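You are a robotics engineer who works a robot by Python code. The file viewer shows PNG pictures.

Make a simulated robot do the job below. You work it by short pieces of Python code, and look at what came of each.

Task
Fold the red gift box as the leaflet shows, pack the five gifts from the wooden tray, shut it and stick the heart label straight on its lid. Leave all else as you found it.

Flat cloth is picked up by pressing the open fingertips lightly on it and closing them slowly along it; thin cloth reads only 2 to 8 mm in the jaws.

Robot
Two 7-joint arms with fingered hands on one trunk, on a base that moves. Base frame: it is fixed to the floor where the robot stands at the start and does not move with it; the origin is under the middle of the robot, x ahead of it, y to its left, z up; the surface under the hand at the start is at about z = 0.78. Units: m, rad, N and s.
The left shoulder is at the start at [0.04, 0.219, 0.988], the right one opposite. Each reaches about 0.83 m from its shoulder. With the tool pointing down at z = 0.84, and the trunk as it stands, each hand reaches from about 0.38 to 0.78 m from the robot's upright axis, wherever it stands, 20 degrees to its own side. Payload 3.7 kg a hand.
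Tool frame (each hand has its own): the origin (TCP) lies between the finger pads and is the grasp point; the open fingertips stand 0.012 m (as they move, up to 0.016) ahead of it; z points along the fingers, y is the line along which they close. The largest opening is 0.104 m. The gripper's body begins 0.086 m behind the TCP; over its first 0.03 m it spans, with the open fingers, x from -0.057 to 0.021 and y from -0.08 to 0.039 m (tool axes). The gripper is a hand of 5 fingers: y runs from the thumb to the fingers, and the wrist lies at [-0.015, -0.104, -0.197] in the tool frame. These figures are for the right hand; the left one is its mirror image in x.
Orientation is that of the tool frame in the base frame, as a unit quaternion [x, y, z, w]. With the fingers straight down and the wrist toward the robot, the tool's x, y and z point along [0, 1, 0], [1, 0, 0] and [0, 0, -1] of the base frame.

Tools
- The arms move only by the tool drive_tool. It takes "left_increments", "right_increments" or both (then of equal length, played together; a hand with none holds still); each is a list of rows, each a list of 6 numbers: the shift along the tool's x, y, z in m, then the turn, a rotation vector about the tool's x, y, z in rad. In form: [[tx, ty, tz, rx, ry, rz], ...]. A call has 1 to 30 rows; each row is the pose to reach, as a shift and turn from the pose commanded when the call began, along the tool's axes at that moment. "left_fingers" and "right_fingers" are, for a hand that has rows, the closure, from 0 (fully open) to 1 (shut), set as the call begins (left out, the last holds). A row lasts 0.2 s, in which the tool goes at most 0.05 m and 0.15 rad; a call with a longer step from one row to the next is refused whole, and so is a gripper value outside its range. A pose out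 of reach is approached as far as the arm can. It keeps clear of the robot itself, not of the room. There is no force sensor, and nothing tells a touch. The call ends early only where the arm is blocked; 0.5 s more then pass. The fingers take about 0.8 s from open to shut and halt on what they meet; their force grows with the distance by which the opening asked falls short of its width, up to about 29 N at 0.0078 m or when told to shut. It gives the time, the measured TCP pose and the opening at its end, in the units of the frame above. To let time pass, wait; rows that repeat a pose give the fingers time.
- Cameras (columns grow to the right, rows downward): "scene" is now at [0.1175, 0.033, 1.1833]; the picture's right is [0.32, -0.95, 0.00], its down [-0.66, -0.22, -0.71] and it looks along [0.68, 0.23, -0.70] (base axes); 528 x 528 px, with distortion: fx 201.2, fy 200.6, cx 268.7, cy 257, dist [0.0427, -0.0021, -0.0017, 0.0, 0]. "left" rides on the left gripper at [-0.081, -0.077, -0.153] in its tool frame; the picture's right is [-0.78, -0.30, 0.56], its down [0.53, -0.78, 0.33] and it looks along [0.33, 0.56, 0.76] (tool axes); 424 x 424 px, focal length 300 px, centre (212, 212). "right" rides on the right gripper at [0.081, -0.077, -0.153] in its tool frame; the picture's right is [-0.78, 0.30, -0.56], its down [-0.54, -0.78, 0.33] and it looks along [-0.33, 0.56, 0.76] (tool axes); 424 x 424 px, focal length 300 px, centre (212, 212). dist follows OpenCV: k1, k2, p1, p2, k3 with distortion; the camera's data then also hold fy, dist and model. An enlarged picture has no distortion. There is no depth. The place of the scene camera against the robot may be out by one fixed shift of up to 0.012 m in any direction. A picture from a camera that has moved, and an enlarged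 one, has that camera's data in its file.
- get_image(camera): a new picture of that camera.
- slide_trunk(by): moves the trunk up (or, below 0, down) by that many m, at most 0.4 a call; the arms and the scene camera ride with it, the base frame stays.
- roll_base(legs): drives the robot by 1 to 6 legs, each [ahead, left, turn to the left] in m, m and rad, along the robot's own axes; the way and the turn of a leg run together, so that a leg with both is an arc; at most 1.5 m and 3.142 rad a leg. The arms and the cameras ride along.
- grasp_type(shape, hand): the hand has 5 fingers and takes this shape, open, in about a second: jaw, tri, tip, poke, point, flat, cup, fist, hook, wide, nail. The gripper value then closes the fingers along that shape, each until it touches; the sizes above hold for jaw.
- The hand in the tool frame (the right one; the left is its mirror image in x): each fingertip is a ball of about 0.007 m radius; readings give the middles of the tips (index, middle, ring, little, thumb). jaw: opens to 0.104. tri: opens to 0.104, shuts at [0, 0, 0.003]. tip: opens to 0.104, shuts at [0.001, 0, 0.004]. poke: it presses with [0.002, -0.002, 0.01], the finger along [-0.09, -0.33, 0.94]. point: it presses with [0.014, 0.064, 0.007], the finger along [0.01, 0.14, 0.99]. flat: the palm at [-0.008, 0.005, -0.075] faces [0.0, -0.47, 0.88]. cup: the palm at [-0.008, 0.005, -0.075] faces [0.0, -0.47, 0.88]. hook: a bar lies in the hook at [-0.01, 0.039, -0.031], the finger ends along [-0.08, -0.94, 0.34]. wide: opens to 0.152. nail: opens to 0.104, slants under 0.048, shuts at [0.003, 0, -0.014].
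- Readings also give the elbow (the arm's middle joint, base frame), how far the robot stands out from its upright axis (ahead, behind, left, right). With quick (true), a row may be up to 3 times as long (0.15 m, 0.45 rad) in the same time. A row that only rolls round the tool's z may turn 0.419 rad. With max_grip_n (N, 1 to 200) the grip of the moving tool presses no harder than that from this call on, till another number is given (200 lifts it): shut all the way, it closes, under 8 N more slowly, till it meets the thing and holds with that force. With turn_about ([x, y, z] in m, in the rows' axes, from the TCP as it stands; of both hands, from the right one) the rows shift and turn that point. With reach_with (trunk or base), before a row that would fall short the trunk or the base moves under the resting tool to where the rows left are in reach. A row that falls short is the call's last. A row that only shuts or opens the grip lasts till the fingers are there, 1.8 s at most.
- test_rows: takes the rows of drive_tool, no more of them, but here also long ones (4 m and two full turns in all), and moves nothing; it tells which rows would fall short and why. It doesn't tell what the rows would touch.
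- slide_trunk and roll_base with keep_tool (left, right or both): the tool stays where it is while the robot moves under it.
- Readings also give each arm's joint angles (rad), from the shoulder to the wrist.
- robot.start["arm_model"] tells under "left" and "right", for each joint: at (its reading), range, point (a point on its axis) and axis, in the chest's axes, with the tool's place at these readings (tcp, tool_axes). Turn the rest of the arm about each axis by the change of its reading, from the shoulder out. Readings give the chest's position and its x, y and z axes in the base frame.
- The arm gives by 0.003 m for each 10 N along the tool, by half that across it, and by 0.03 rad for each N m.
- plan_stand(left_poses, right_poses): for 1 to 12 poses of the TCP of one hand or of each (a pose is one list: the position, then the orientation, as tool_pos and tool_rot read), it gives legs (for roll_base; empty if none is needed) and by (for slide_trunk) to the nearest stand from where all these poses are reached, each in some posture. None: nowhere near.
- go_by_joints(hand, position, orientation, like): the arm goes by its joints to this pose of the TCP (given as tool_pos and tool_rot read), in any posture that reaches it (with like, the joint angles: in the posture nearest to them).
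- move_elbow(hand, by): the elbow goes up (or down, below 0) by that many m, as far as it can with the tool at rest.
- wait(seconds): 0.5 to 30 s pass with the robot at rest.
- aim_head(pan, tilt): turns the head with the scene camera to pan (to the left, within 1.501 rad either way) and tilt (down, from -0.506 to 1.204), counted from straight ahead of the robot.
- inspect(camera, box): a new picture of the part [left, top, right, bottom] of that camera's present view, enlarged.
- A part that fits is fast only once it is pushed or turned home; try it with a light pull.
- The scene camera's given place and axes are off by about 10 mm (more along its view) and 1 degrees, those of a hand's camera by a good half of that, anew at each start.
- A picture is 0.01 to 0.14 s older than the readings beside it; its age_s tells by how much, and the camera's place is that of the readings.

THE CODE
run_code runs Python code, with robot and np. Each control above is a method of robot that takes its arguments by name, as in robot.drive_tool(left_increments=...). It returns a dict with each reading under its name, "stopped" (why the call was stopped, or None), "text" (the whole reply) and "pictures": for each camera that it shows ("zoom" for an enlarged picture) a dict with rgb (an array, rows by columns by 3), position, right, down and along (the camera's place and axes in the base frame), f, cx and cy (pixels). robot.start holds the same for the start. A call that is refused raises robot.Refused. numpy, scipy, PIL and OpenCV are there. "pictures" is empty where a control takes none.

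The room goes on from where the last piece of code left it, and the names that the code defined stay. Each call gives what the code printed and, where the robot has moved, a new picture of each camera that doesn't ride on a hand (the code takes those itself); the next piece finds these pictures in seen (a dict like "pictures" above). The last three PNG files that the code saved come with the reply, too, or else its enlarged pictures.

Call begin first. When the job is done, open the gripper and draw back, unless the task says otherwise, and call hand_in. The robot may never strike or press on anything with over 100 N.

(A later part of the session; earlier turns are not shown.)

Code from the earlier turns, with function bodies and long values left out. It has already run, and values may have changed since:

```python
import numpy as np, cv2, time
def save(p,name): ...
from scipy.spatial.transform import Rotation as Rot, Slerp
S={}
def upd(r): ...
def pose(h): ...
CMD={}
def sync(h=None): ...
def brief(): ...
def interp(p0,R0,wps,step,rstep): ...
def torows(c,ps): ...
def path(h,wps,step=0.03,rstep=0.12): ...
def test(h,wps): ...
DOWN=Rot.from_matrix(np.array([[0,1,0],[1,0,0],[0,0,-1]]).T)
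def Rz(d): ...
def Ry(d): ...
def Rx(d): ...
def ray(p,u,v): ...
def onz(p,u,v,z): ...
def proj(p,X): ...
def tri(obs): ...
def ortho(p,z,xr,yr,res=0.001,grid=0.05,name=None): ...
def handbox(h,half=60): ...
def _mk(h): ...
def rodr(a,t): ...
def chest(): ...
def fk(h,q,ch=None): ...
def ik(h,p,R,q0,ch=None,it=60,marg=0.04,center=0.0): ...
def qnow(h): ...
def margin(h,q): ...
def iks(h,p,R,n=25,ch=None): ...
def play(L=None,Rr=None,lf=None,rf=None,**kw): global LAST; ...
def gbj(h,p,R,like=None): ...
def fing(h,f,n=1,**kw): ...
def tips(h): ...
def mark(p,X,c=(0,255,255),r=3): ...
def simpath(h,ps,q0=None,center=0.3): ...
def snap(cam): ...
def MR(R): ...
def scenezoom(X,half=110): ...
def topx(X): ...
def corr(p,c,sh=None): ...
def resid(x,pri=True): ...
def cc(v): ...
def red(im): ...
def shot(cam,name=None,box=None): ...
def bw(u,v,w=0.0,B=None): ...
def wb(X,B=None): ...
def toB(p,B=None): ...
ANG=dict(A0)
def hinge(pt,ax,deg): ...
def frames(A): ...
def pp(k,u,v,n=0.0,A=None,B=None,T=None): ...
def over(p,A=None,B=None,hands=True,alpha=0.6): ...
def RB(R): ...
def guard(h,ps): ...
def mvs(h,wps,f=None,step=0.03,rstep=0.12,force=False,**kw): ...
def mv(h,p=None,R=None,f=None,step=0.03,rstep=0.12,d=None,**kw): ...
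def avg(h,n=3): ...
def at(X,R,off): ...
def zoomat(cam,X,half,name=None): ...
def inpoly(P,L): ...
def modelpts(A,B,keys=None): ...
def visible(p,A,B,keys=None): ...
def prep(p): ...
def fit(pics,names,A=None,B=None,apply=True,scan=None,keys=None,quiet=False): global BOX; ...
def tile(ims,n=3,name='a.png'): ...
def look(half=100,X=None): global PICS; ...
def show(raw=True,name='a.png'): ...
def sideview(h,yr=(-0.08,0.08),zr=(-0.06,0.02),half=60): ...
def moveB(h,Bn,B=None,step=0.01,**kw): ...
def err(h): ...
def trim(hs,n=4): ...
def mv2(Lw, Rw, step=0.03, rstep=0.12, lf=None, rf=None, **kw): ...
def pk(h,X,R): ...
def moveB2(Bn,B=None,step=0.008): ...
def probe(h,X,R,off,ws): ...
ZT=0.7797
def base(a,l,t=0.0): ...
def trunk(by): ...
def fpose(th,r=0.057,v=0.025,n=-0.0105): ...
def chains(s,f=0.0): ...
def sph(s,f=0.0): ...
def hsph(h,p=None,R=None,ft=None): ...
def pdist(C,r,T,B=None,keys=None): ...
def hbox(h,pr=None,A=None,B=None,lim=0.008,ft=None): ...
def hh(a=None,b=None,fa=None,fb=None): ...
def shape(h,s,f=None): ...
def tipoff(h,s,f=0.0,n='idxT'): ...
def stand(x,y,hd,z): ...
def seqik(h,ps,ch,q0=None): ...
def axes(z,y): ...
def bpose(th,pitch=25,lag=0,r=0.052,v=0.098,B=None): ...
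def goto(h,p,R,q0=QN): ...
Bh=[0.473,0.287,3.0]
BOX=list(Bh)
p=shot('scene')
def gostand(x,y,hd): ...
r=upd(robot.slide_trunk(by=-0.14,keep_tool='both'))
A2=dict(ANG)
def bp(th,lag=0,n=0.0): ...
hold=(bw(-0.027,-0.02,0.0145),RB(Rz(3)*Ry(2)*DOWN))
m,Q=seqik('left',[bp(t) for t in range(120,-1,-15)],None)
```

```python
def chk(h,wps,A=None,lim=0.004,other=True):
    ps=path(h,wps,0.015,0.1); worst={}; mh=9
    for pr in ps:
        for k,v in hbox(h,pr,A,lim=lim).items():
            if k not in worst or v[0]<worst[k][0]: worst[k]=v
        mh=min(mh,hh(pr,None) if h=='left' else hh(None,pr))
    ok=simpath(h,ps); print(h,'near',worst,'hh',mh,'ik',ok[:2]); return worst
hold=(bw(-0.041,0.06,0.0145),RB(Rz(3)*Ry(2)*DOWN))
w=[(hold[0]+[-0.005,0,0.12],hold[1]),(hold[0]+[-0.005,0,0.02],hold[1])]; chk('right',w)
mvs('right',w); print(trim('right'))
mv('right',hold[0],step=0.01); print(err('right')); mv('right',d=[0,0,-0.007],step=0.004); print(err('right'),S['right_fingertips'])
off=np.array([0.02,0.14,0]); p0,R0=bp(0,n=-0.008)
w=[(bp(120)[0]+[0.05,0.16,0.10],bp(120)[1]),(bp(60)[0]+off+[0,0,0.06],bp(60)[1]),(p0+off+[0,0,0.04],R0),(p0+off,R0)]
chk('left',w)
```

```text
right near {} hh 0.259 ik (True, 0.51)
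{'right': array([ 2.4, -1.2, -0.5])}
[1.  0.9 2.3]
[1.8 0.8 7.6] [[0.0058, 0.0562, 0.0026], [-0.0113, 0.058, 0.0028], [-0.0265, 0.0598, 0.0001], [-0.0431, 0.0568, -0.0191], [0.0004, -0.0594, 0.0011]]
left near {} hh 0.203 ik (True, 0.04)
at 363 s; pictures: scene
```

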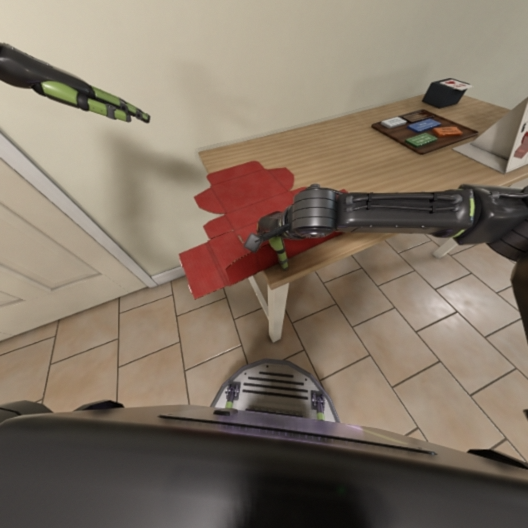

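```python
print(test('left',w)[:400])
for p,R in w[:2]:
    mv('left',p,R); print(qnow('left'),S['left_elbow'],err('left'))
chk('left',w[2:])
```

```text
every row is in reach
left fingertips at the last pose, as now bent (base frame): [[0.657, 0.538, 0.754], [0.633, 0.527, 0.755], [0.612, 0.537, 0.754], [0.59, 0.562, 0.751], [0.685, 0.583, 0.751]]
[ 0.134  1.121  0.202  1.611  2.423 -1.553 -0.124] [0.4115, 0.9299, 0.8918] [ 2.   0.2 -1.1]
[ 0.239  0.819  0.112  1.339  2.573 -1.628  0.642] [0.4069, 0.8658, 0.815] [ 0.3  0.5 -2.4]
left near {} hh 0.203 ik (True, 0.26)
at 372 s; pictures: scene
```

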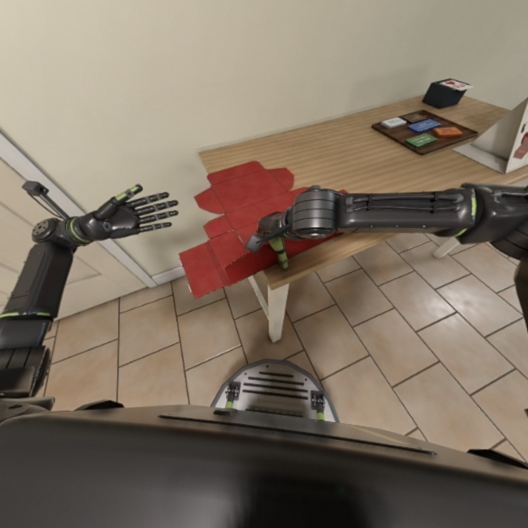

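```python
mvs('left',w[2:]); print(trim('left')); print(qnow('left'),S['left_elbow'],S['left_fingertips']); print(wb(tips('left')))
look(135); fit([PICS[0],PICS[2]],['x','y','yaw','F']); show()
```

```text
{'left': array([-0.7,  0.5, -0.7])}
[ 0.124  0.475  0.365  1.107  2.463 -1.583  1.408] [0.3477, 0.8088, 0.7429] [[-0.0113, 0.0955, -0.0252], [0.0109, 0.1059, -0.019], [0.0329, 0.0982, -0.0236], [0.0548, 0.0758, -0.0379], [-0.04, 0.0562, -0.0478]]
[[ 0.1773  0.2566 -0.024 ]
 [ 0.1551  0.2446 -0.0227]
 [ 0.1331  0.2535 -0.0236]
 [ 0.1112  0.2799 -0.0273]
 [ 0.206   0.3017 -0.0282]]
fit {'x': 476.6, 'y': 285.6, 'yaw': -1.1, 'F': 98.6} inl 0.87
at 379 s; pictures: scene, a.png
```

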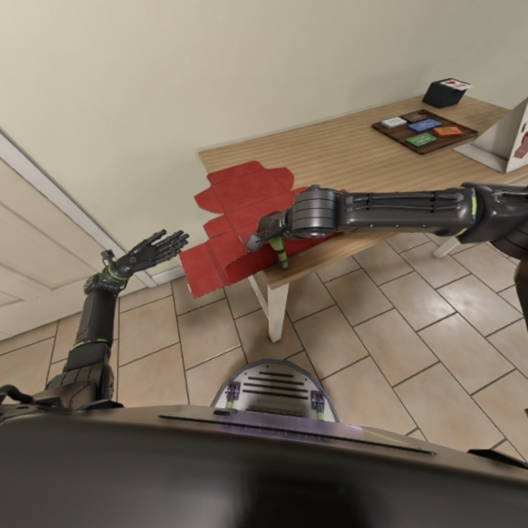

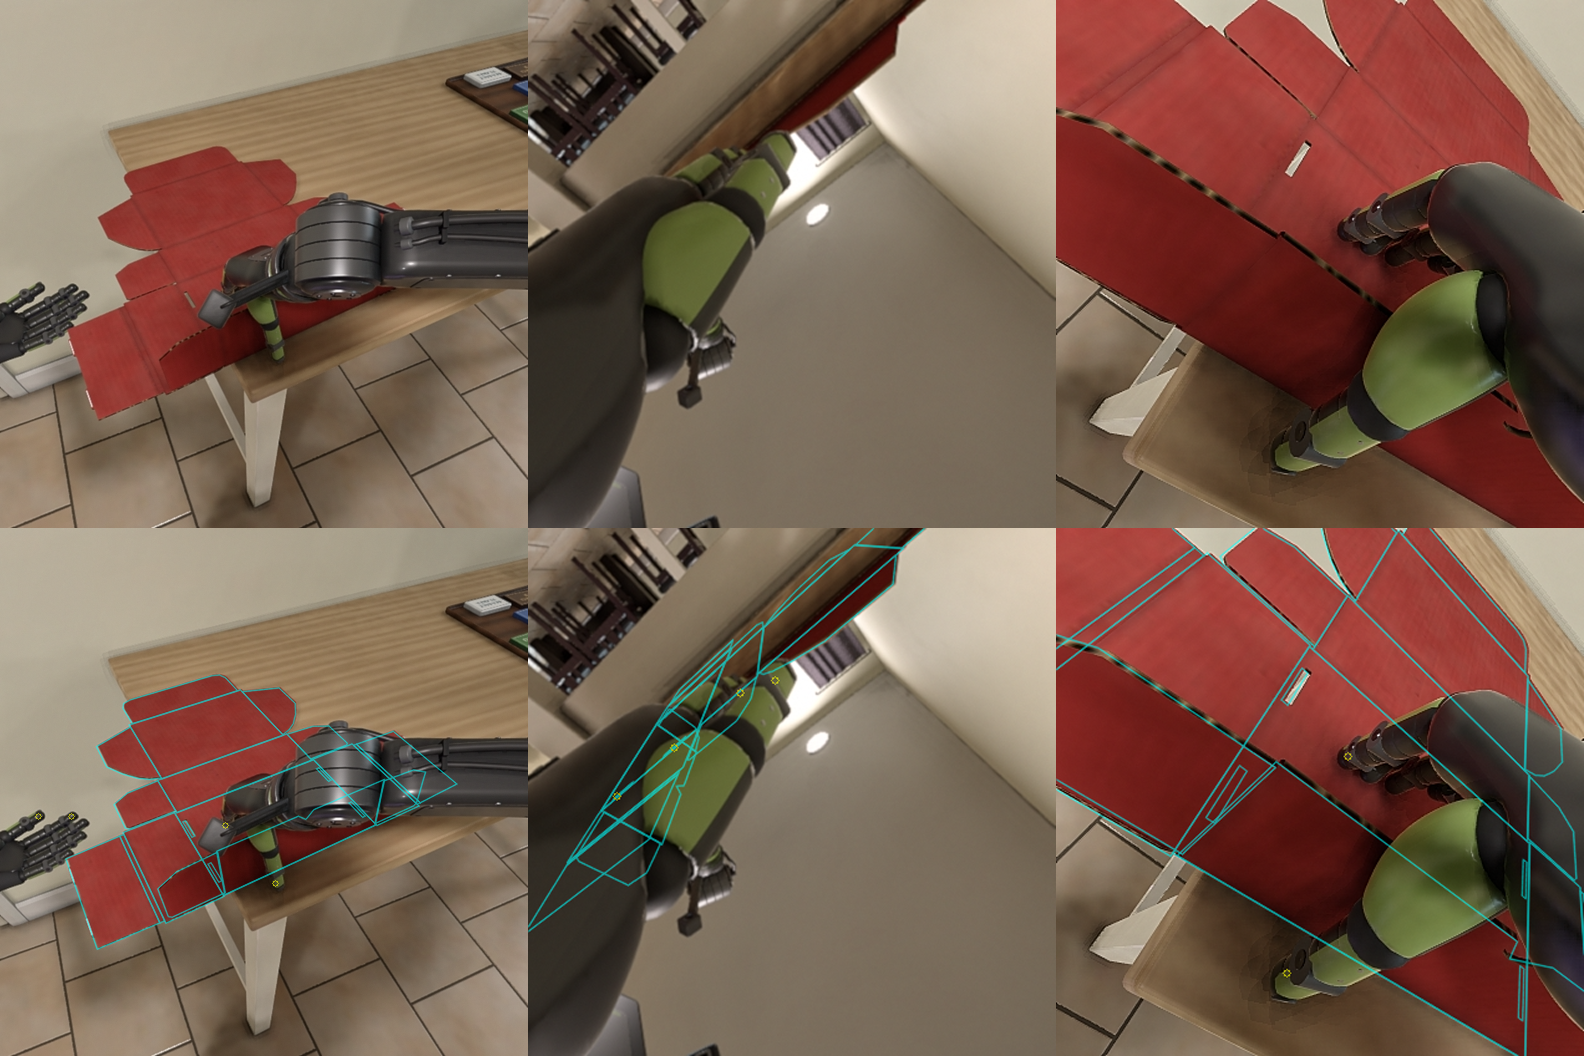

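```python
FL=np.array(S['left_fingertips'][1]); A2=dict(ANG); BB=list(BOX)
def bp(th,n=0.0,pitch=17):
    r=0.060; v=0.104-0.014*np.clip((th-15)/25,0,1); a=np.radians(th); nn=np.array([-np.sin(a),0,np.cos(a)]); d=np.array([0,-1,0.]); pt=np.radians(pitch)
    fd=d*np.cos(pt)+nn*np.sin(pt); pn=nn*np.cos(pt)-d*np.sin(pt); R=Rz(BB[2])*axes(0.6*fd+0.8*pn,0.8*fd-0.6*pn)
    return at(pp('B',0.0785+r,v,-0.0105+n,dict(A2,B=th),BB),R,FL),R
p0,R0=bp(0,-0.008)
mvs('left',[(p0+[0.005,0.04,0],R0),(p0,R0)],step=0.015); print(err('left'),wb(tips('left')[:3]))
mvs('left',[bp(t) for t in range(0,46,5)],step=0.01); brief(); print(S['left_fingertips'])
ANG['B']=42; ANG['lid']=-5; look(150,bw(0.1,0,0.08)); fit([PICS[0],PICS[2]],['x','y','yaw','B','lid'],scan={'B':np.arange(20,50,3.),'lid':np.arange(-20,10,3.)}); show()
```

```text
[ 1.1 -0.7 -1.1] [[ 0.1617  0.1156 -0.0196]
 [ 0.1394  0.1038 -0.0175]
 [ 0.1174  0.1127 -0.0192]]
t=386.1 
 left: p=[0.5814 0.4662 0.8609] z=[-0.66 -0.35  0.66] y=[ 0.23 -0.94 -0.26] err=[ 3.5 -0.6 -2.4]mm 1.4deg w=0.0 el=[0.3955, 0.7185, 0.7558]
 right: p=[0.4369 0.345  0.7951] z=[ 0. -0. -1.] y=[ 1.    0.03 -0.  ] err=[ 3.2 -0.6  7.9]mm 2.2deg w=0.0968 el=[0.1503, 0.0951, 1.0103]
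[[-0.0121, 0.095, -0.0241], [0.0109, 0.1059, -0.019], [0.0329, 0.0982, -0.0236], [0.0548, 0.0758, -0.0379], [-0.0408, 0.0569, -0.0468]]
fit {'x': 473.1, 'y': 282.5, 'yaw': -3.1, 'B': 42.7, 'lid': -5.2} inl 0.85
at 386 s; pictures: scene, a.png
```

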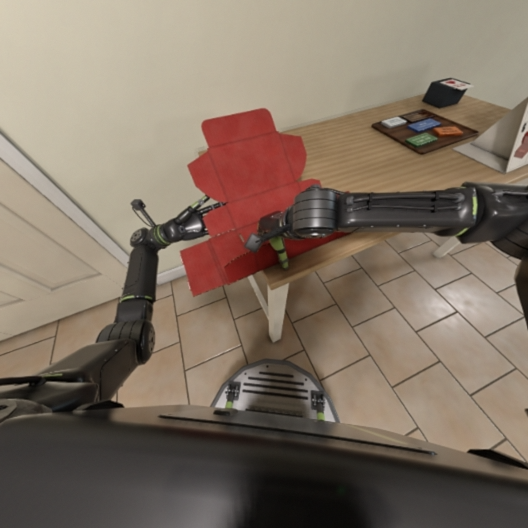

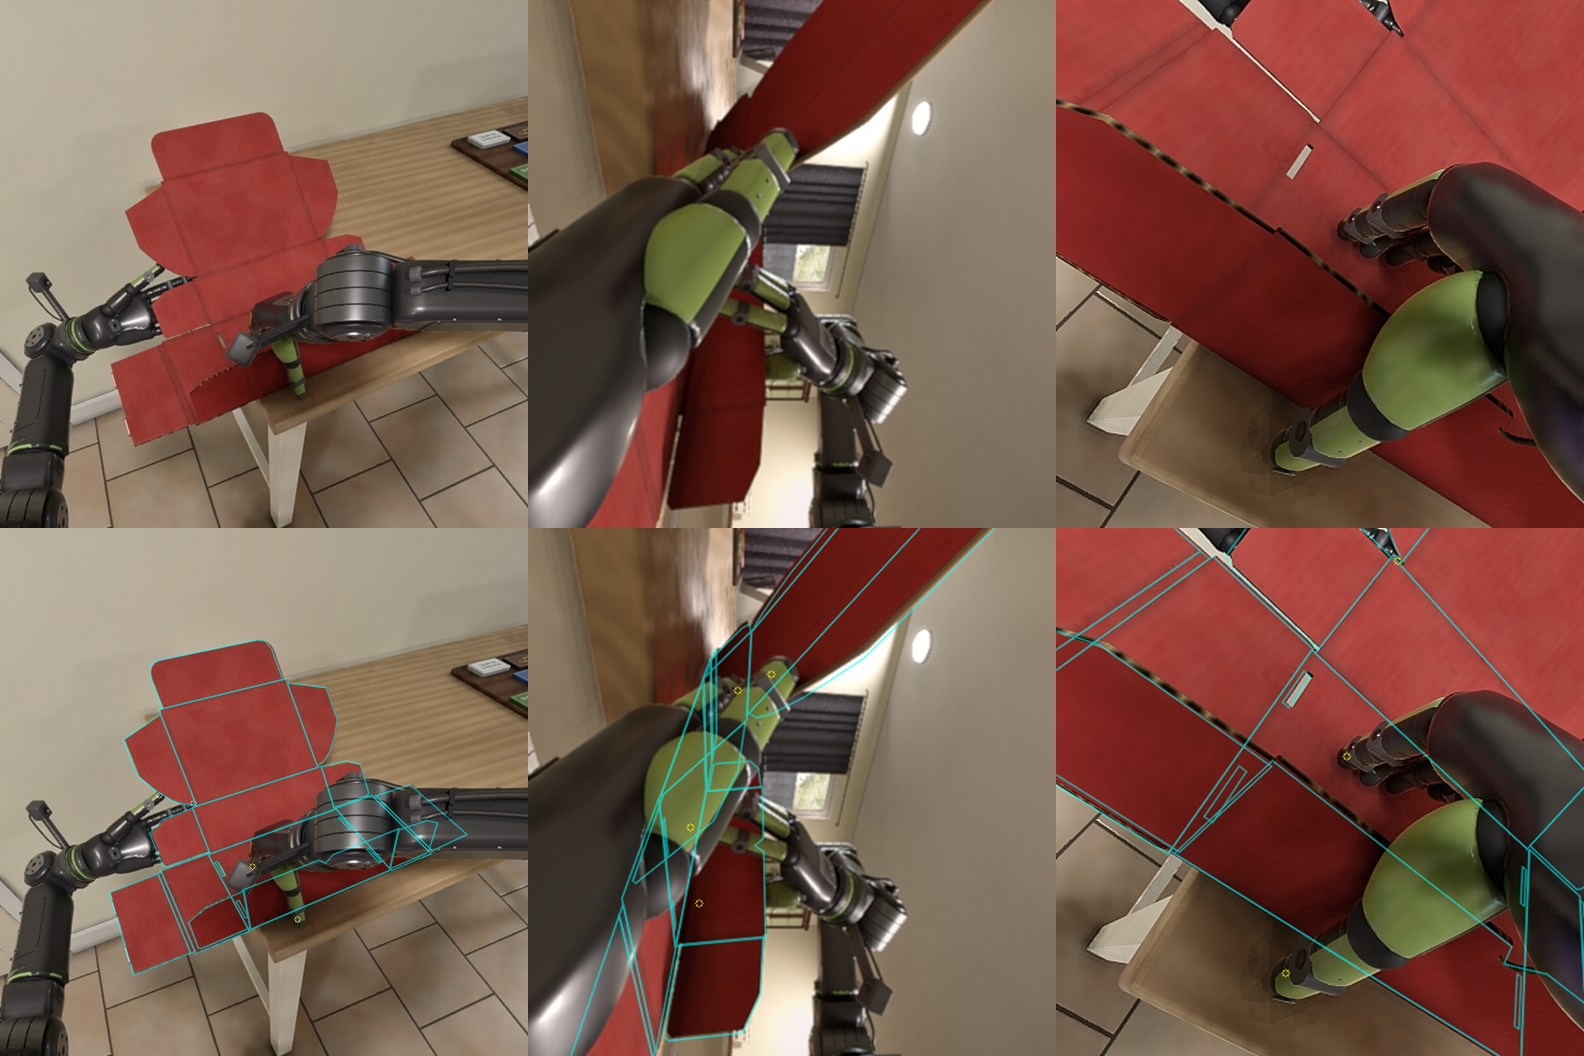

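```python
BB=[0.474,0.283,-2.5]
mvs('left',[bp(t) for t in range(50,96,5)],step=0.01); brief(); print(S['left_fingertips'])
ANG['B']=88; look(150,bw(0.05,0,0.12)); fit([PICS[0],PICS[2]],['x','y','yaw','B','lid'],scan={'B':np.arange(70,100,3.),'lid':np.arange(-20,10,3.)}); show()
```

```text
t=390.8 
 left: p=[0.5137 0.4646 0.8484] z=[-0.95 -0.3  -0.08] y=[ 0.3  -0.95  0.03] err=[ 2.6 -0.1 -1. ]mm 0.3deg w=0.0 el=[0.4114, 0.7331, 0.7676]
 right: p=[0.4349 0.3451 0.7944] z=[-0. -0. -1.] y=[ 1.    0.03 -0.  ] err=[ 1.2 -0.5  7.2]mm 2.0deg w=0.0971 el=[0.1503, 0.0951, 1.0103]
[[-0.0109, 0.0928, -0.0219], [0.0103, 0.106, -0.02], [0.0329, 0.0982, -0.0236], [0.0548, 0.0758, -0.0379], [-0.0408, 0.0569, -0.0468]]
fit {'x': 473.2, 'y': 283.2, 'yaw': -3.1, 'B': 94.9, 'lid': -1.0} inl 0.88
at 391 s; pictures: scene, a.png
```

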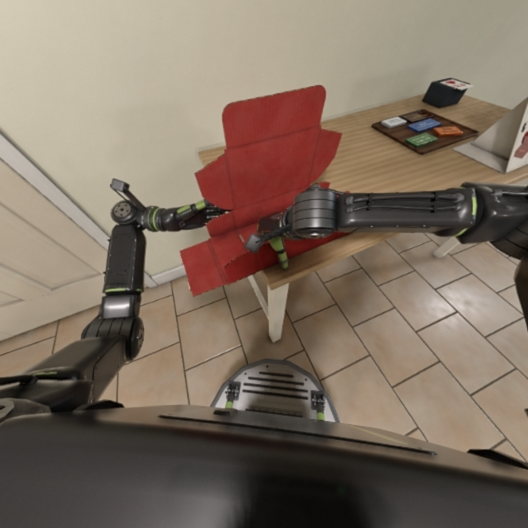

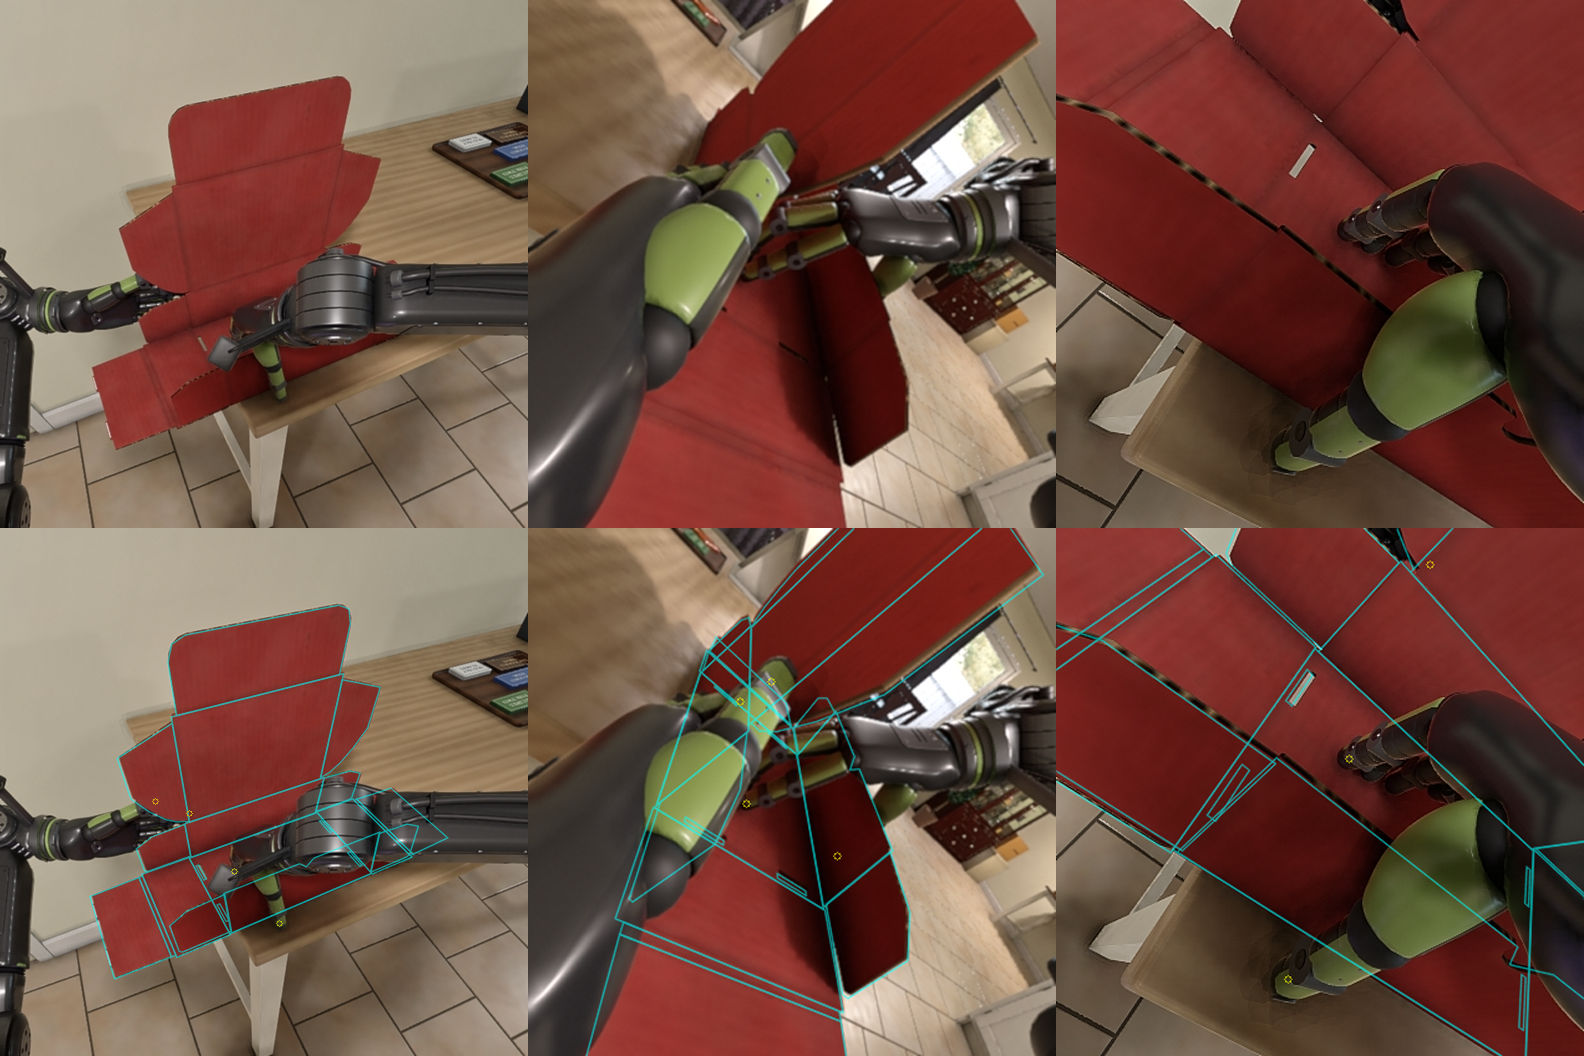

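```python
BB=list(BOX); BB[0]-=0.001
for th in(115,120,125,130): print(th,hbox('right',pose('right'),dict(ANG,B=th)),hbox('left',bp(th),dict(ANG,B=th)))
mvs('left',[bp(t) for t in range(100,126,5)],step=0.01); brief()
ANG['B']=122; look(150,bw(0.0,0,0.12)); fit([PICS[0],PICS[2]],['x','y','yaw','B','lid'],scan={'B':np.arange(105,130,3.),'lid':np.arange(-20,10,3.)}); P_=[over(p) for p in PICS]
upd(robot.wait(seconds=6))
mvs('left',[bp(t) for t in range(120,79,-5)],step=0.01)
look(150,bw(0.05,0,0.12)); fit([PICS[0],PICS[2]],['x','y','yaw','B','lid'],scan={'B':np.arange(70,125,3.),'lid':np.arange(-20,10,3.)}); tile([over(p) for p in PICS]+P_)
```

```text
115 {'base': (1, 'midT'), 'F': (-6, 'th0'), 'table': (3, 'midT')} {'B': (-7, 'midT'), 'lid': (-1, 'idxT'), 'wL': (1, 'idx2'), 'eBL': (-5, 'litT')}
120 {'base': (1, 'midT'), 'F': (-6, 'th0'), 'table': (3, 'midT')} {'B': (-7, 'midT'), 'lid': (-1, 'idxT'), 'wL': (1, 'idx2'), 'eBL': (-5, 'litT')}
125 {'base': (1, 'midT'), 'F': (-6, 'th0'), 'B': (7, 'mid1'), 'lid': (7, 'mid1'), 'table': (3, 'midT')} {'B': (-7, 'midT'), 'lid': (-1, 'idxT'), 'wL': (1, 'idx2'), 'eBL': (-5, 'litT')}
130 {'base': (1, 'midT'), 'F': (-6, 'th0'), 'B': (1, 'mid1'), 'lid': (-3, 'palm'), 'tuck': (-13, 'wrist'), 'table': (3, 'midT')} {'B': (-7, 'midT'), 'lid': (-1, 'idxT'), 'wL': (1, 'idx2'), 'eBL': (-5, 'litT')}
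t=394.8 
 left: p=[0.4869 0.4649 0.8142] z=[-0.78 -0.3  -0.54] y=[ 0.24 -0.95  0.19] err=[ 2.6 -1.1 -1.5]mm 0.6deg w=0.0 el=[0.3957, 0.7581, 0.7546]
 right: p=[0.4358 0.3455 0.7937] z=[-0. -0. -1.] y=[ 1.    0.03 -0.  ] err=[ 2.1 -0.1  6.5]mm 2.0deg w=0.0959 el=[0.1539, 0.0964, 1.0108]
fit {'x': 473.1, 'y': 283.3, 'yaw': -3.2, 'B': 120.5, 'lid': -0.3} inl 0.84
fit {'x': 473.3, 'y': 283.4, 'yaw': -3.1, 'B': 96.1, 'lid': -0.0} inl 0.87
at 404 s; pictures: scene, a.png
```

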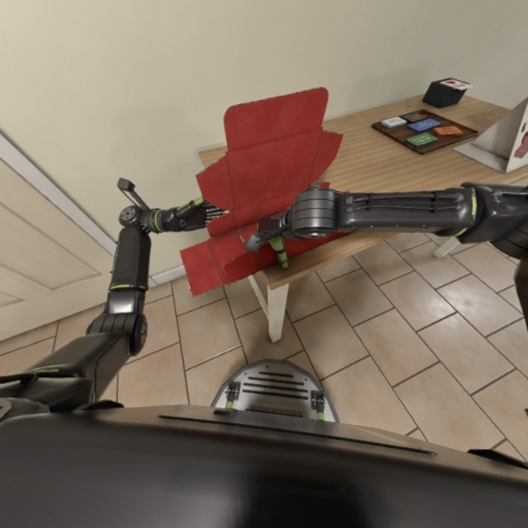

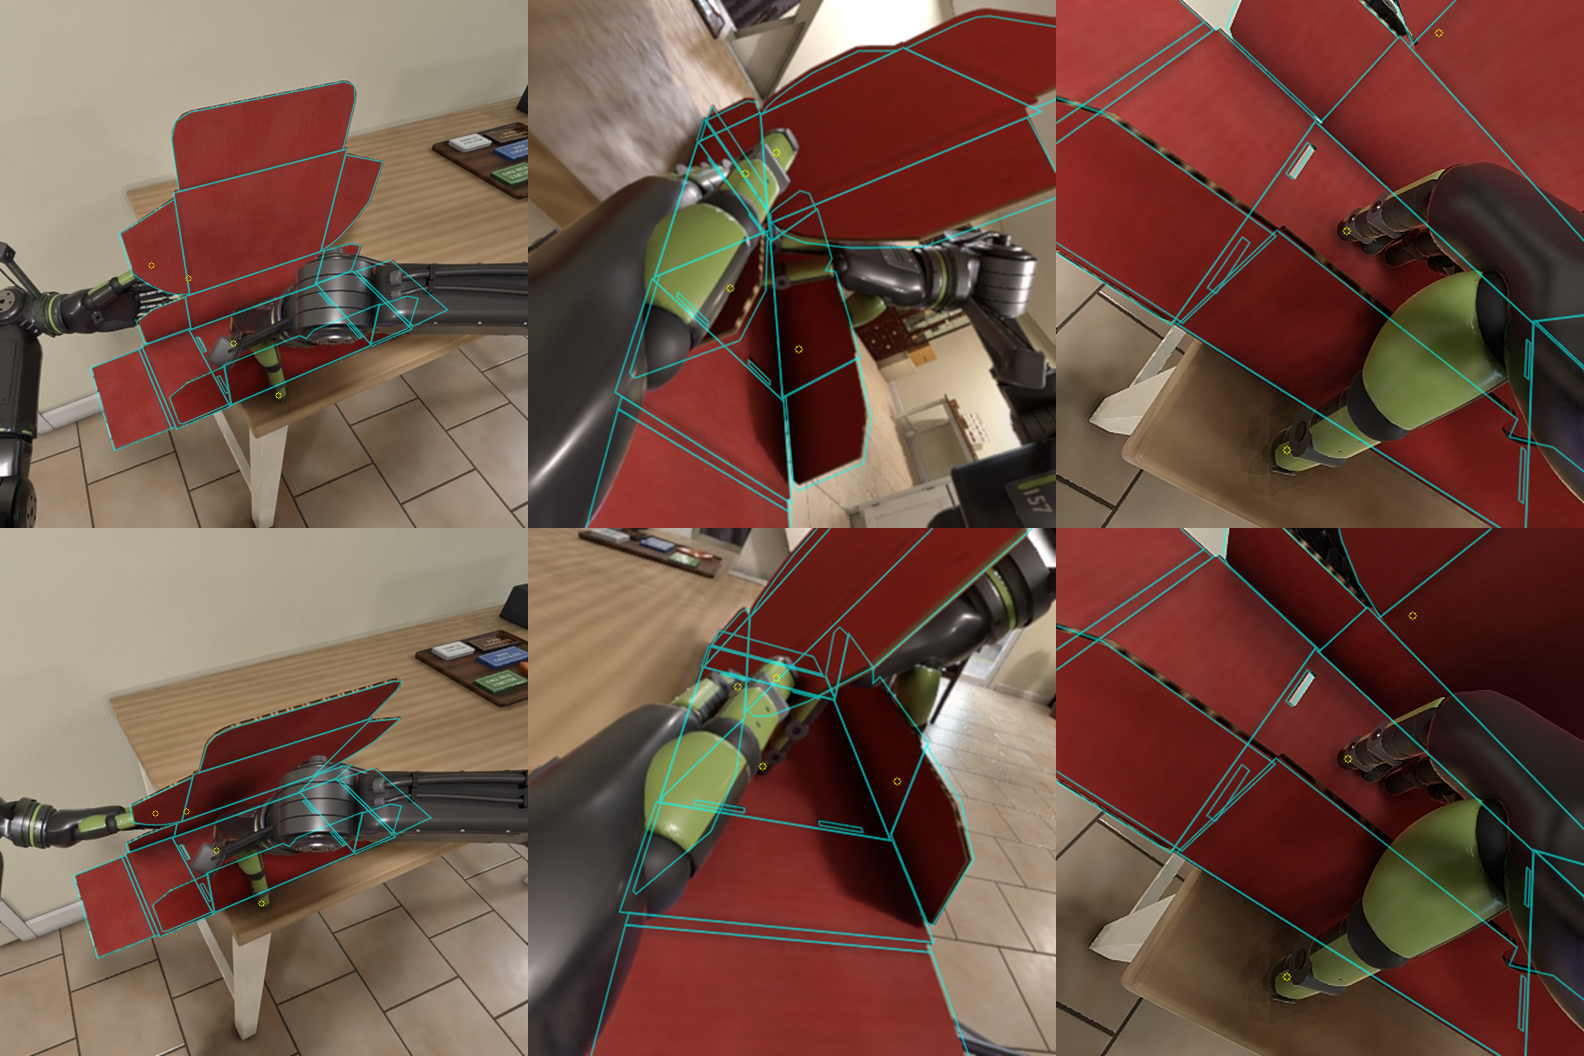

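```python
mv('left',d=[0.01,0.13,0.01]); 
w=[(bp(120)[0]+[0.0,0.17,0.12],bp(120)[1]),([0.46,0.66,1.0],Rz(-70)*Ry(-25)*DOWN)]; chk('left',w); mvs('left',w)
mv('right',d=[-0.004,0,0.03],step=0.01); mv('right',d=[-0.015,0,0.09]); mv('right',[0.36,0.20,1.0],Rz(0)*Ry(-10)*DOWN)
trunk(0.09); brief(); print(qnow('left'),qnow('right'))
def pred(x,y,hd):
    X,Y,H=S['robot x, y, heading']; o={}
    for h in CMD:
        p,R=CMD[h]; dR=Rz(hd-np.degrees(H)); o[h]=(np.array([x,y,0])+dR.apply(p-[X,Y,0]),dR*R)
    return o
for s in[(-0.08,0.33,-35),(-0.08,0.33,-20),(-0.08,0.33,-6)]:
    o=pred(*s); print(s,[(h,o[h][0].round(2),hbox(h,o[h],lim=0.04)) for h in o])
```

```text
left near {} hh 0.17 ik (True, 0.1)
trunk None [0.0606, 0.5576, 1.1065]
t=418.0 
 left: p=[0.4616 0.6581 1.0885] z=[ 0.15 -0.39 -0.91] y=[ 0.31 -0.85  0.42] err=[0. 0. 0.]mm 0.0deg w=0.0 el=[0.3984, 0.9188, 0.947]
 right: p=[0.3596 0.198  1.0876] z=[ 0.18  0.   -0.98] y=[0.98 0.   0.18] err=[0. 0. 0.]mm 0.0deg w=0.097 el=[-0.0172, 0.0432, 1.1609]
[ 0.15   0.967  1.063  2.416  1.906 -1.737  0.127] [ 1.808  0.956 -1.286  2.082  1.484 -1.216  0.609]
(-0.08, 0.33, -35) [('left', array([0.32, 0.42, 1.09]), {}), ('right', array([ 0.22, -0.04,  1.09]), {})]
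(-0.08, 0.33, -20) [('left', array([0.29, 0.53, 1.09]), {}), ('right', array([0.31, 0.05, 1.09]), {})]
(-0.08, 0.33, -6) [('left', array([0.23, 0.61, 1.09]), {}), ('right', array([0.36, 0.16, 1.09]), {})]
at 418 s; pictures: scene
```

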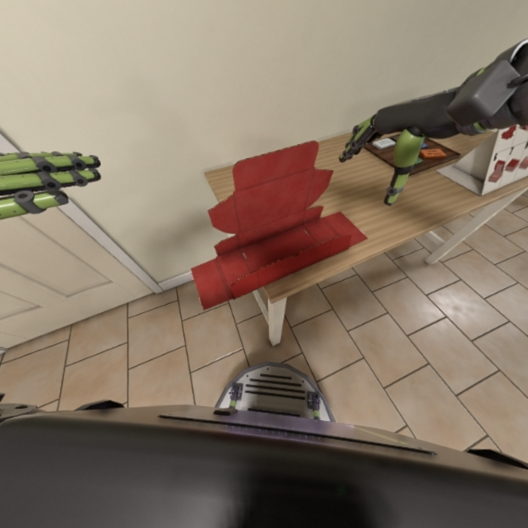

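```python
gostand(-0.06,0.30,-4)
shape('left','point'); shape('right','tip',0.45)
goto('left',[0.36,0.60,1.03],Rz(-55)*Ry(-15)*DOWN,[1.2,.9,-1.0,1.7,1.5,-1.2,0.])
mv('right',[0.38,0.0,1.03],Rz(50)*Ry(-10)*DOWN)
upd(robot.aim_head(pan=0,tilt=0.8))
look(125,bw(0,0,0.1)); fit(PICS,['x','y','yaw']); fit(PICS,['x','y','yaw','F','B','lid','eBL','eBR','wL','wR','tuck','sL']); brief(); show()
```

```text
base None [-0.0565, 0.2984, -0.058]
goto [ 1.21  1.63 -0.94  1.96  2.19 -1.04 -0.62] [0.0174 0.8286 1.1204]
None []
fit {'x': 472.4, 'y': 280.9, 'yaw': -3.3} inl 0.91
fit {'x': 471.7, 'y': 280.9, 'yaw': -3.3, 'F': 102.5, 'B': 95.6, 'lid': 0.2, 'eBL': -0.3, 'eBR': 0.2, 'wL': -0.9, 'wR': -1.4, 'tuck': -3.3, 'sL': 0.1} inl 0.91
t=434.5 
 left: p=[0.3586 0.5988 1.0299] z=[ 0.15 -0.22 -0.97] y=[ 0.55 -0.79  0.26] err=[-1.  -1.3  0.3]mm 0.0deg w=0.0 el=[0.0137, 0.8278, 1.1256]
 right: p=[0.3798 0.002  1.0302] z=[ 0.11  0.13 -0.98] y=[0.64 0.75 0.18] err=[-0.2  2.   0.2]mm 0.3deg w=0.0572 el=[0.0535, -0.2353, 1.1089]
at 435 s; pictures: scene, a.png
```

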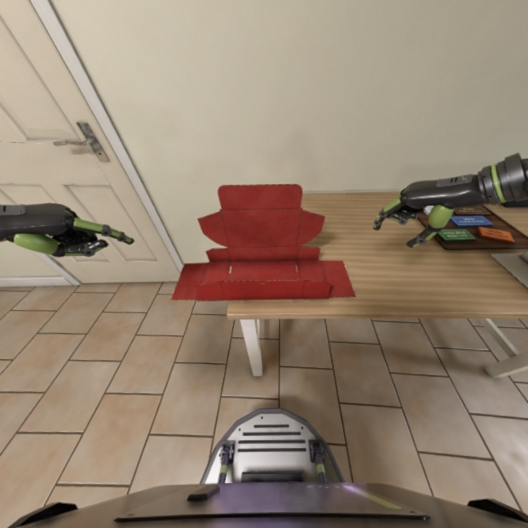

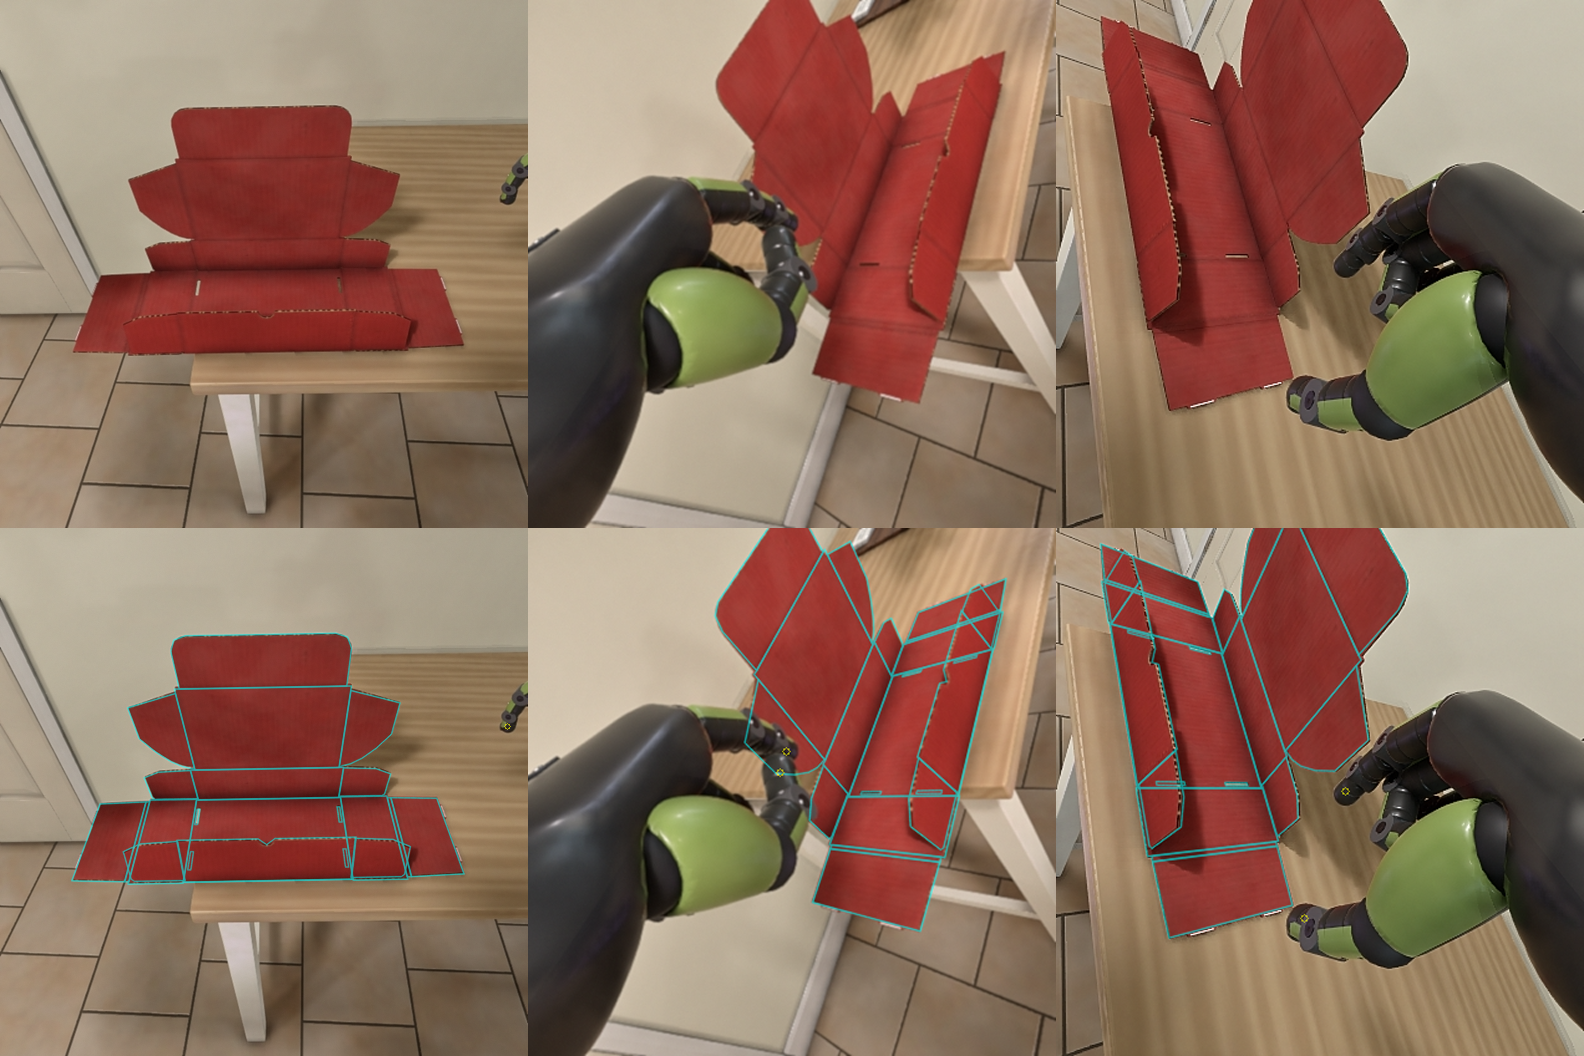

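```python
for k in('eBL','eBR','wL','wR','sL','lid'): ANG[k]=0
def ori(yaw,tilt,roll=0): return RB(Rz(yaw)*Rx(roll)*Ry(tilt)*DOWN)
def clear(h,pr,A,ft,skip=(),B=None):
    C,r=hsph(h,*pr,ft=ft); N=sph(*ft)[1]; m=np.array([n not in skip for n in N]); D=pdist(C[m],r[m],frames(A),B)
    k=min(D,key=lambda k:D[k].min()); return float(D[k].min()),k,[n for n in N if n not in skip][int(D[k].argmin())]
def search(h,pts,ft,tip='idxT',skip=('idxT','idx2'),yaws=None,tilts=(-50,-35,-20,-5),rolls=(0,),top=4,cap=0.02,other=None,ch=None):
    off=tipoff(h,*ft,tip); res=[]
    for y in yaws:
        for t in tilts:
            for ro in rolls:
                R=ori(y,t,ro); ps=[(at(X,R,off),R) for X,A in pts]
                c=min(clear(h,pr,A,ft,skip) for pr,(X,A) in zip(ps,pts))
                o=other or CMD['right' if h=='left' else 'left']
                d=min(hh(pr,o,fa=ft) if h=='left' else hh(o,pr,fb=ft) for pr in ps)
                res.append((min(c[0],d,cap),y,t,ro,c,d,ps))
    res.sort(key=lambda r:-r[0]); n=0
    for r in res[:top*4]:
        m,Q=seqik(h,r[6],ch,[1.2,.7,-1.2,1.6,1.4,-1.2,0.])
        if m>0.12:
            print(r[1:4],'clear',round(r[4][0]*1000),r[4][1:],'hh',r[5],'ik',round(m,2)); n+=1
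            if n>=top: break
HOLD=(bw(-0.008,-0.03,0.009),ori(72,0))
print(hbox('right',HOLD,lim=0.015),seqik('right',[HOLD],None))
def ptsF(): return [(pp('F',-0.0785-0.06,0.095,0.008,dict(ANG,F=a)),dict(ANG,F=a)) for a in(104,86)]
def ptsB(): return [(pp('B',0.0785+0.06,0.095,0.008,dict(ANG,B=a)),dict(ANG,B=a)) for a in(98,86)]
def ptsE(k,angs,r=0.06,z=0.04,n=-0.0105,A=None):
    s=1 if k[2]=='L' else -1; f=1 if k[1]=='B' else -1; A=A or ANG
    return [(pp(k,f*(0.0785+z),s*(0.117+r),n,dict(A,**{k:a})),dict(A,**{k:a})) for a in angs]
A9=dict(ANG,F=89,B=89)
for nm,pts in[('F',ptsF()),('B',ptsB()),('eFL',ptsE('eFL',(0,40,80,115),A=A9)),('eBL',ptsE('eBL',(0,40,80,115),A=dict(A9,eFL=88)))]:
    print(nm); search('left',pts,('point',0.0),yaws=range(-120,-29,15),other=HOLD)
```

```text
{'base': (-4, 'idxT'), 'table': (-1, 'idxT')} (0.8258369680162988, [(array([ 1.0843,  0.4244, -1.2018,  1.4214,  1.3621, -1.0463, -0.4224]), array([ 0.2282, -0.0562,  0.9726]))])
F
(-105, -35, 0) clear 4 ('F', 'idx1') hh 0.093 ik 0.31
(-105, -20, 0) clear 2 ('F', 'idx1') hh 0.093 ik 0.45
(-120, -20, 0) clear 2 ('wL', 'palm') hh 0.093 ik 0.23
(-105, -5, 0) clear 1 ('F', 'idx1') hh 0.092 ik 0.55
B
(-30, -35, 0) clear 7 ('eFL', 'palm') hh 0.095 ik 0.67
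(-30, -20, 0) clear 6 ('lid', 'idx1') hh 0.095 ik 0.63
(-45, -20, 0) clear 2 ('wL', 'palm') hh 0.095 ik 0.83
(-45, -50, 0) clear 1 ('eBL', 'lit1') hh 0.095 ik 0.72
eFL
(-45, -35, 0) clear 9 ('eFL', 'idx1') hh 0.086 ik 0.52
(-45, -20, 0) clear 5 ('eFL', 'idx1') hh 0.086 ik 0.41
(-60, -35, 0) clear 5 ('eFL', 'idx1') hh 0.086 ik 0.76
(-60, -20, 0) clear 3 ('eFL', 'idx1') hh 0.086 ik 0.63
eBL
(-75, -5, 0) clear 2 ('eBL', 'idx1') hh 0.085 ik 0.62
(-75, -20, 0) clear 0 ('eBL', 'idx1') hh 0.085 ik 0.44
(-60, -5, 0) clear 0 ('eBL', 'idx1') hh 0.085 ik 0.85
(-45, -5, 0) clear -2 ('eFL', 'th2') hh 0.085 ik 0.72
at 435 s; pictures: none, as the robot has not moved
```

```python
def hold(h,X,R,w=0.009,up=0.11):
    wp=[(np.r_[X[:2],ZT+up],R),(np.r_[X[:2],ZT+0.028],R)]; chk(h,wp); mvs(h,wp); trim(h,2)
    mv(h,np.r_[X[:2],ZT+w],step=0.008); print('hold',h,err(h))
def fp(h,X,R,ft=('point',0.0),tip='idxT'): return (at(X,R,tipoff(h,*ft,tip)),R)
mv('right',bw(-0.03,-0.08,0.16),HOLD[1])
hold('right',*HOLD)
R=ori(-105,-30); P=[fp('left',pp('F',-0.0785-0.062,0.09,0.008,dict(ANG,F=a)),R) for a in(112,100,92,86)]
w=[(P[0][0]+[-0.02,0.08,0.08],R),(P[0][0]+[0,0.015,0.04],R),P[0]]; chk('left',w); mvs('left',w); trim('left',2)
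mvs('left',P,step=0.006); mvs('left',[P[0]],step=0.015)
look(110,bw(0,0,0.08)); fit(PICS,['x','y','yaw','F','B'],scan={'F':np.arange(80,106,2.)}); show(False)
```

```text
right near {} hh 0.266 ik (True, 0.86)
hold right [0.8 0.2 6.4]
left near {} hh 0.085 ik (True, 0.24)
fit {'x': 471.7, 'y': 281.6, 'yaw': -3.3, 'F': 96.9, 'B': 95.6} inl 0.78
at 449 s; pictures: scene, a.png
```

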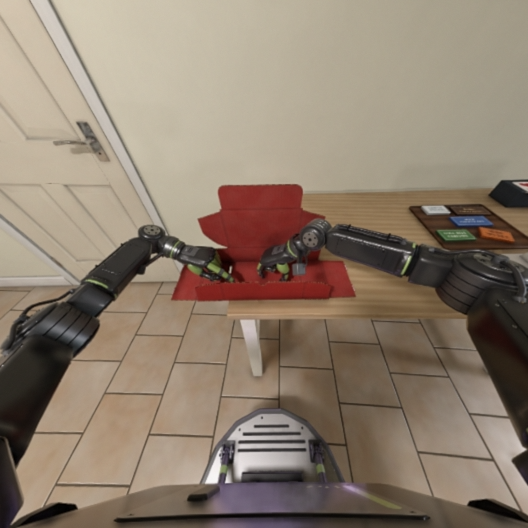

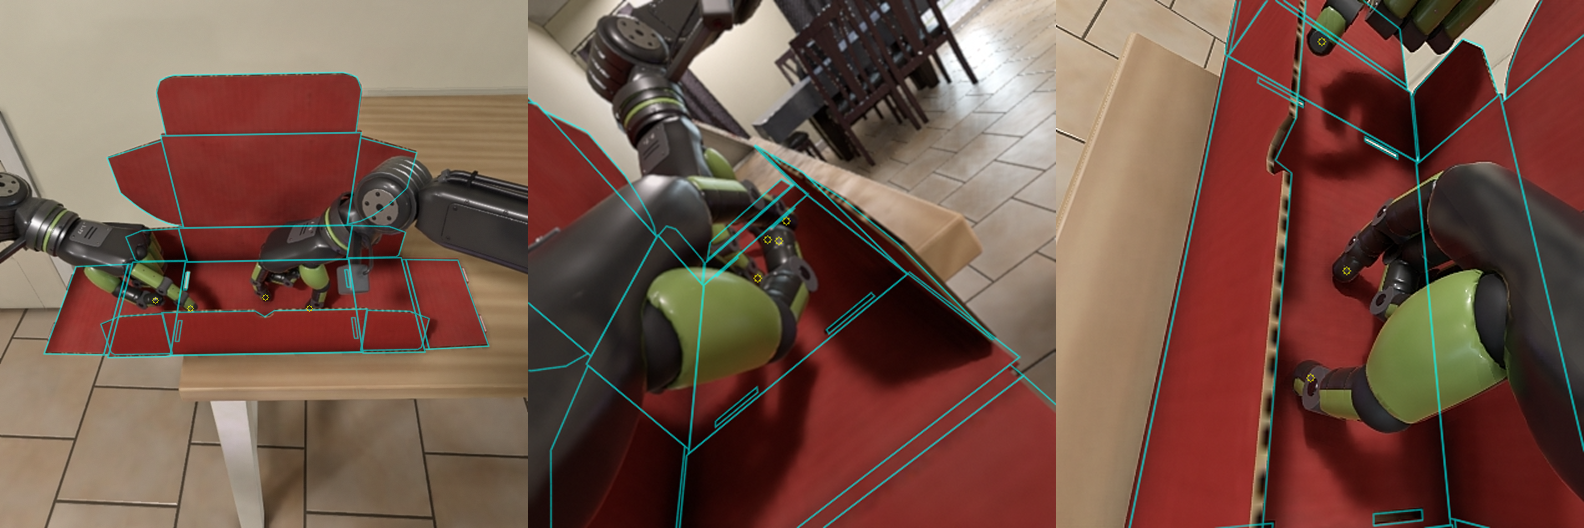

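```python
P=[fp('left',pp('F',-0.0785-0.062,0.09,0.008,dict(ANG,F=a)),R) for a in(112,100,92,84,76)]
mvs('left',P,step=0.006); look(110,bw(0,0,0.08)); fit(PICS,['x','y','yaw','F'],scan={'F':np.arange(70,100,2.)}); upd(robot.wait(seconds=2)); mvs('left',[P[0]],step=0.015)
look(110,bw(0,0,0.08)); fit(PICS,['x','y','yaw','F','B'],scan={'F':np.arange(80,106,2.)}); show(False)
```

```text
fit {'x': 472.4, 'y': 282.3, 'yaw': -3.2, 'F': 78.0} inl 0.8
fit {'x': 472.2, 'y': 282.4, 'yaw': -3.4, 'F': 91.2, 'B': 95.6} inl 0.79
at 455 s; pictures: scene, a.png
```

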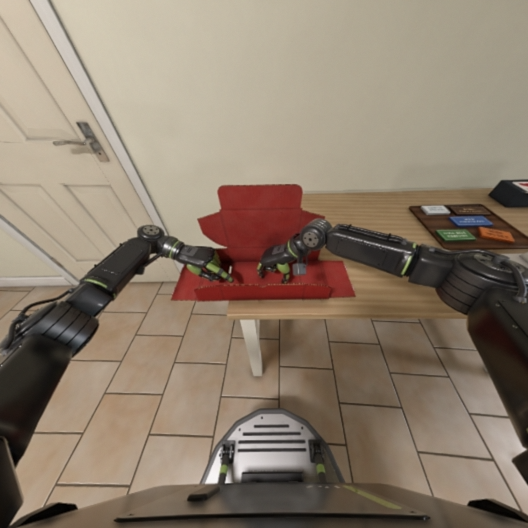

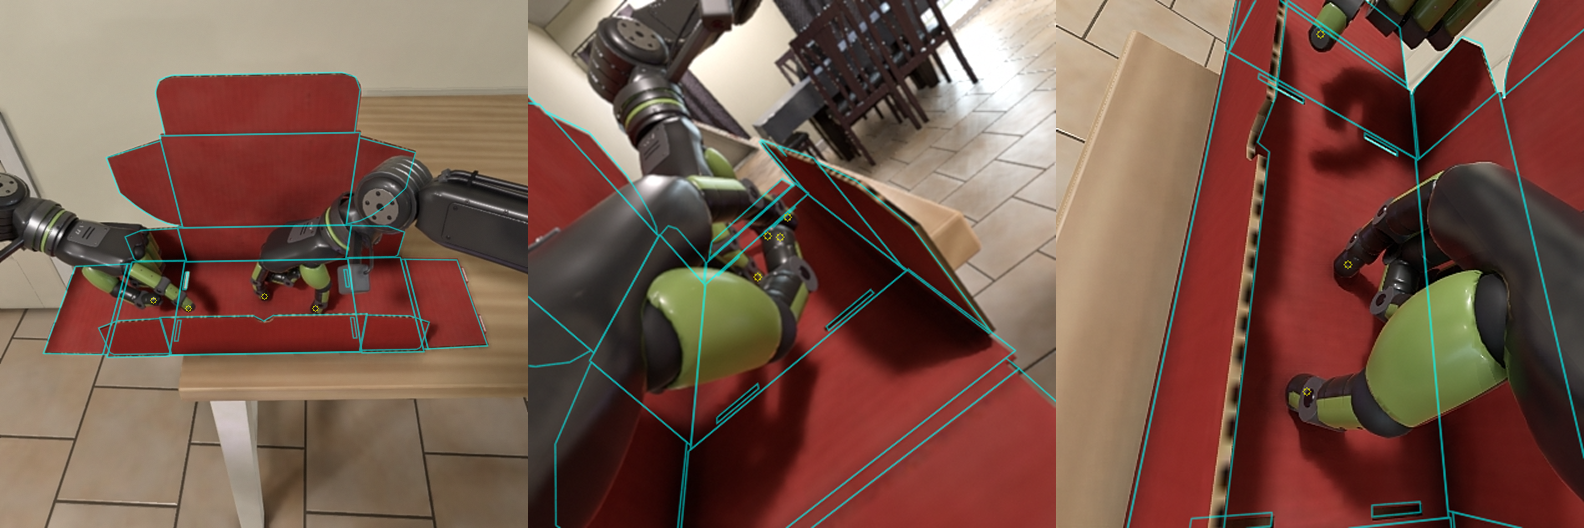

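```python
R=ori(-42,-22); P=[fp('left',pp('B',0.0785+0.055,0.095,0.008,dict(ANG,B=a)),R) for a in(108,98,90,82)]
w=[(CMD['left'][0]+[0,0.02,0.05],CMD['left'][1]),(P[0][0]+[-0.015,0.02,0.055],R),(P[0][0]+[-0.008,0.005,0.0],R),P[0]]; chk('left',w); print(hbox('left',P[-1],dict(ANG,B=82)))
mvs('left',w); mvs('left',P,step=0.006)
look(110,bw(0,0,0.08)); fit(PICS,['x','y','yaw','B','lid'],scan={'B':np.arange(76,100,2.)}); mvs('left',[P[0]],step=0.015)
look(110,bw(0,0,0.08)); fit(PICS,['x','y','yaw','F','B','lid'],scan={'B':np.arange(80,100,2.)}); show(False)
```

```text
left near {} hh 0.088 ik (True, 0.32)
{'B': (1, 'idxT'), 'eBL': (6, 'lit1')}
fit {'x': 472.9, 'y': 281.2, 'yaw': -3.3, 'B': 85.1, 'lid': -0.1} inl 0.85
fit {'x': 472.3, 'y': 281.0, 'yaw': -3.0, 'F': 91.4, 'B': 84.8, 'lid': 0.2} inl 0.85
at 461 s; pictures: scene, a.png
```

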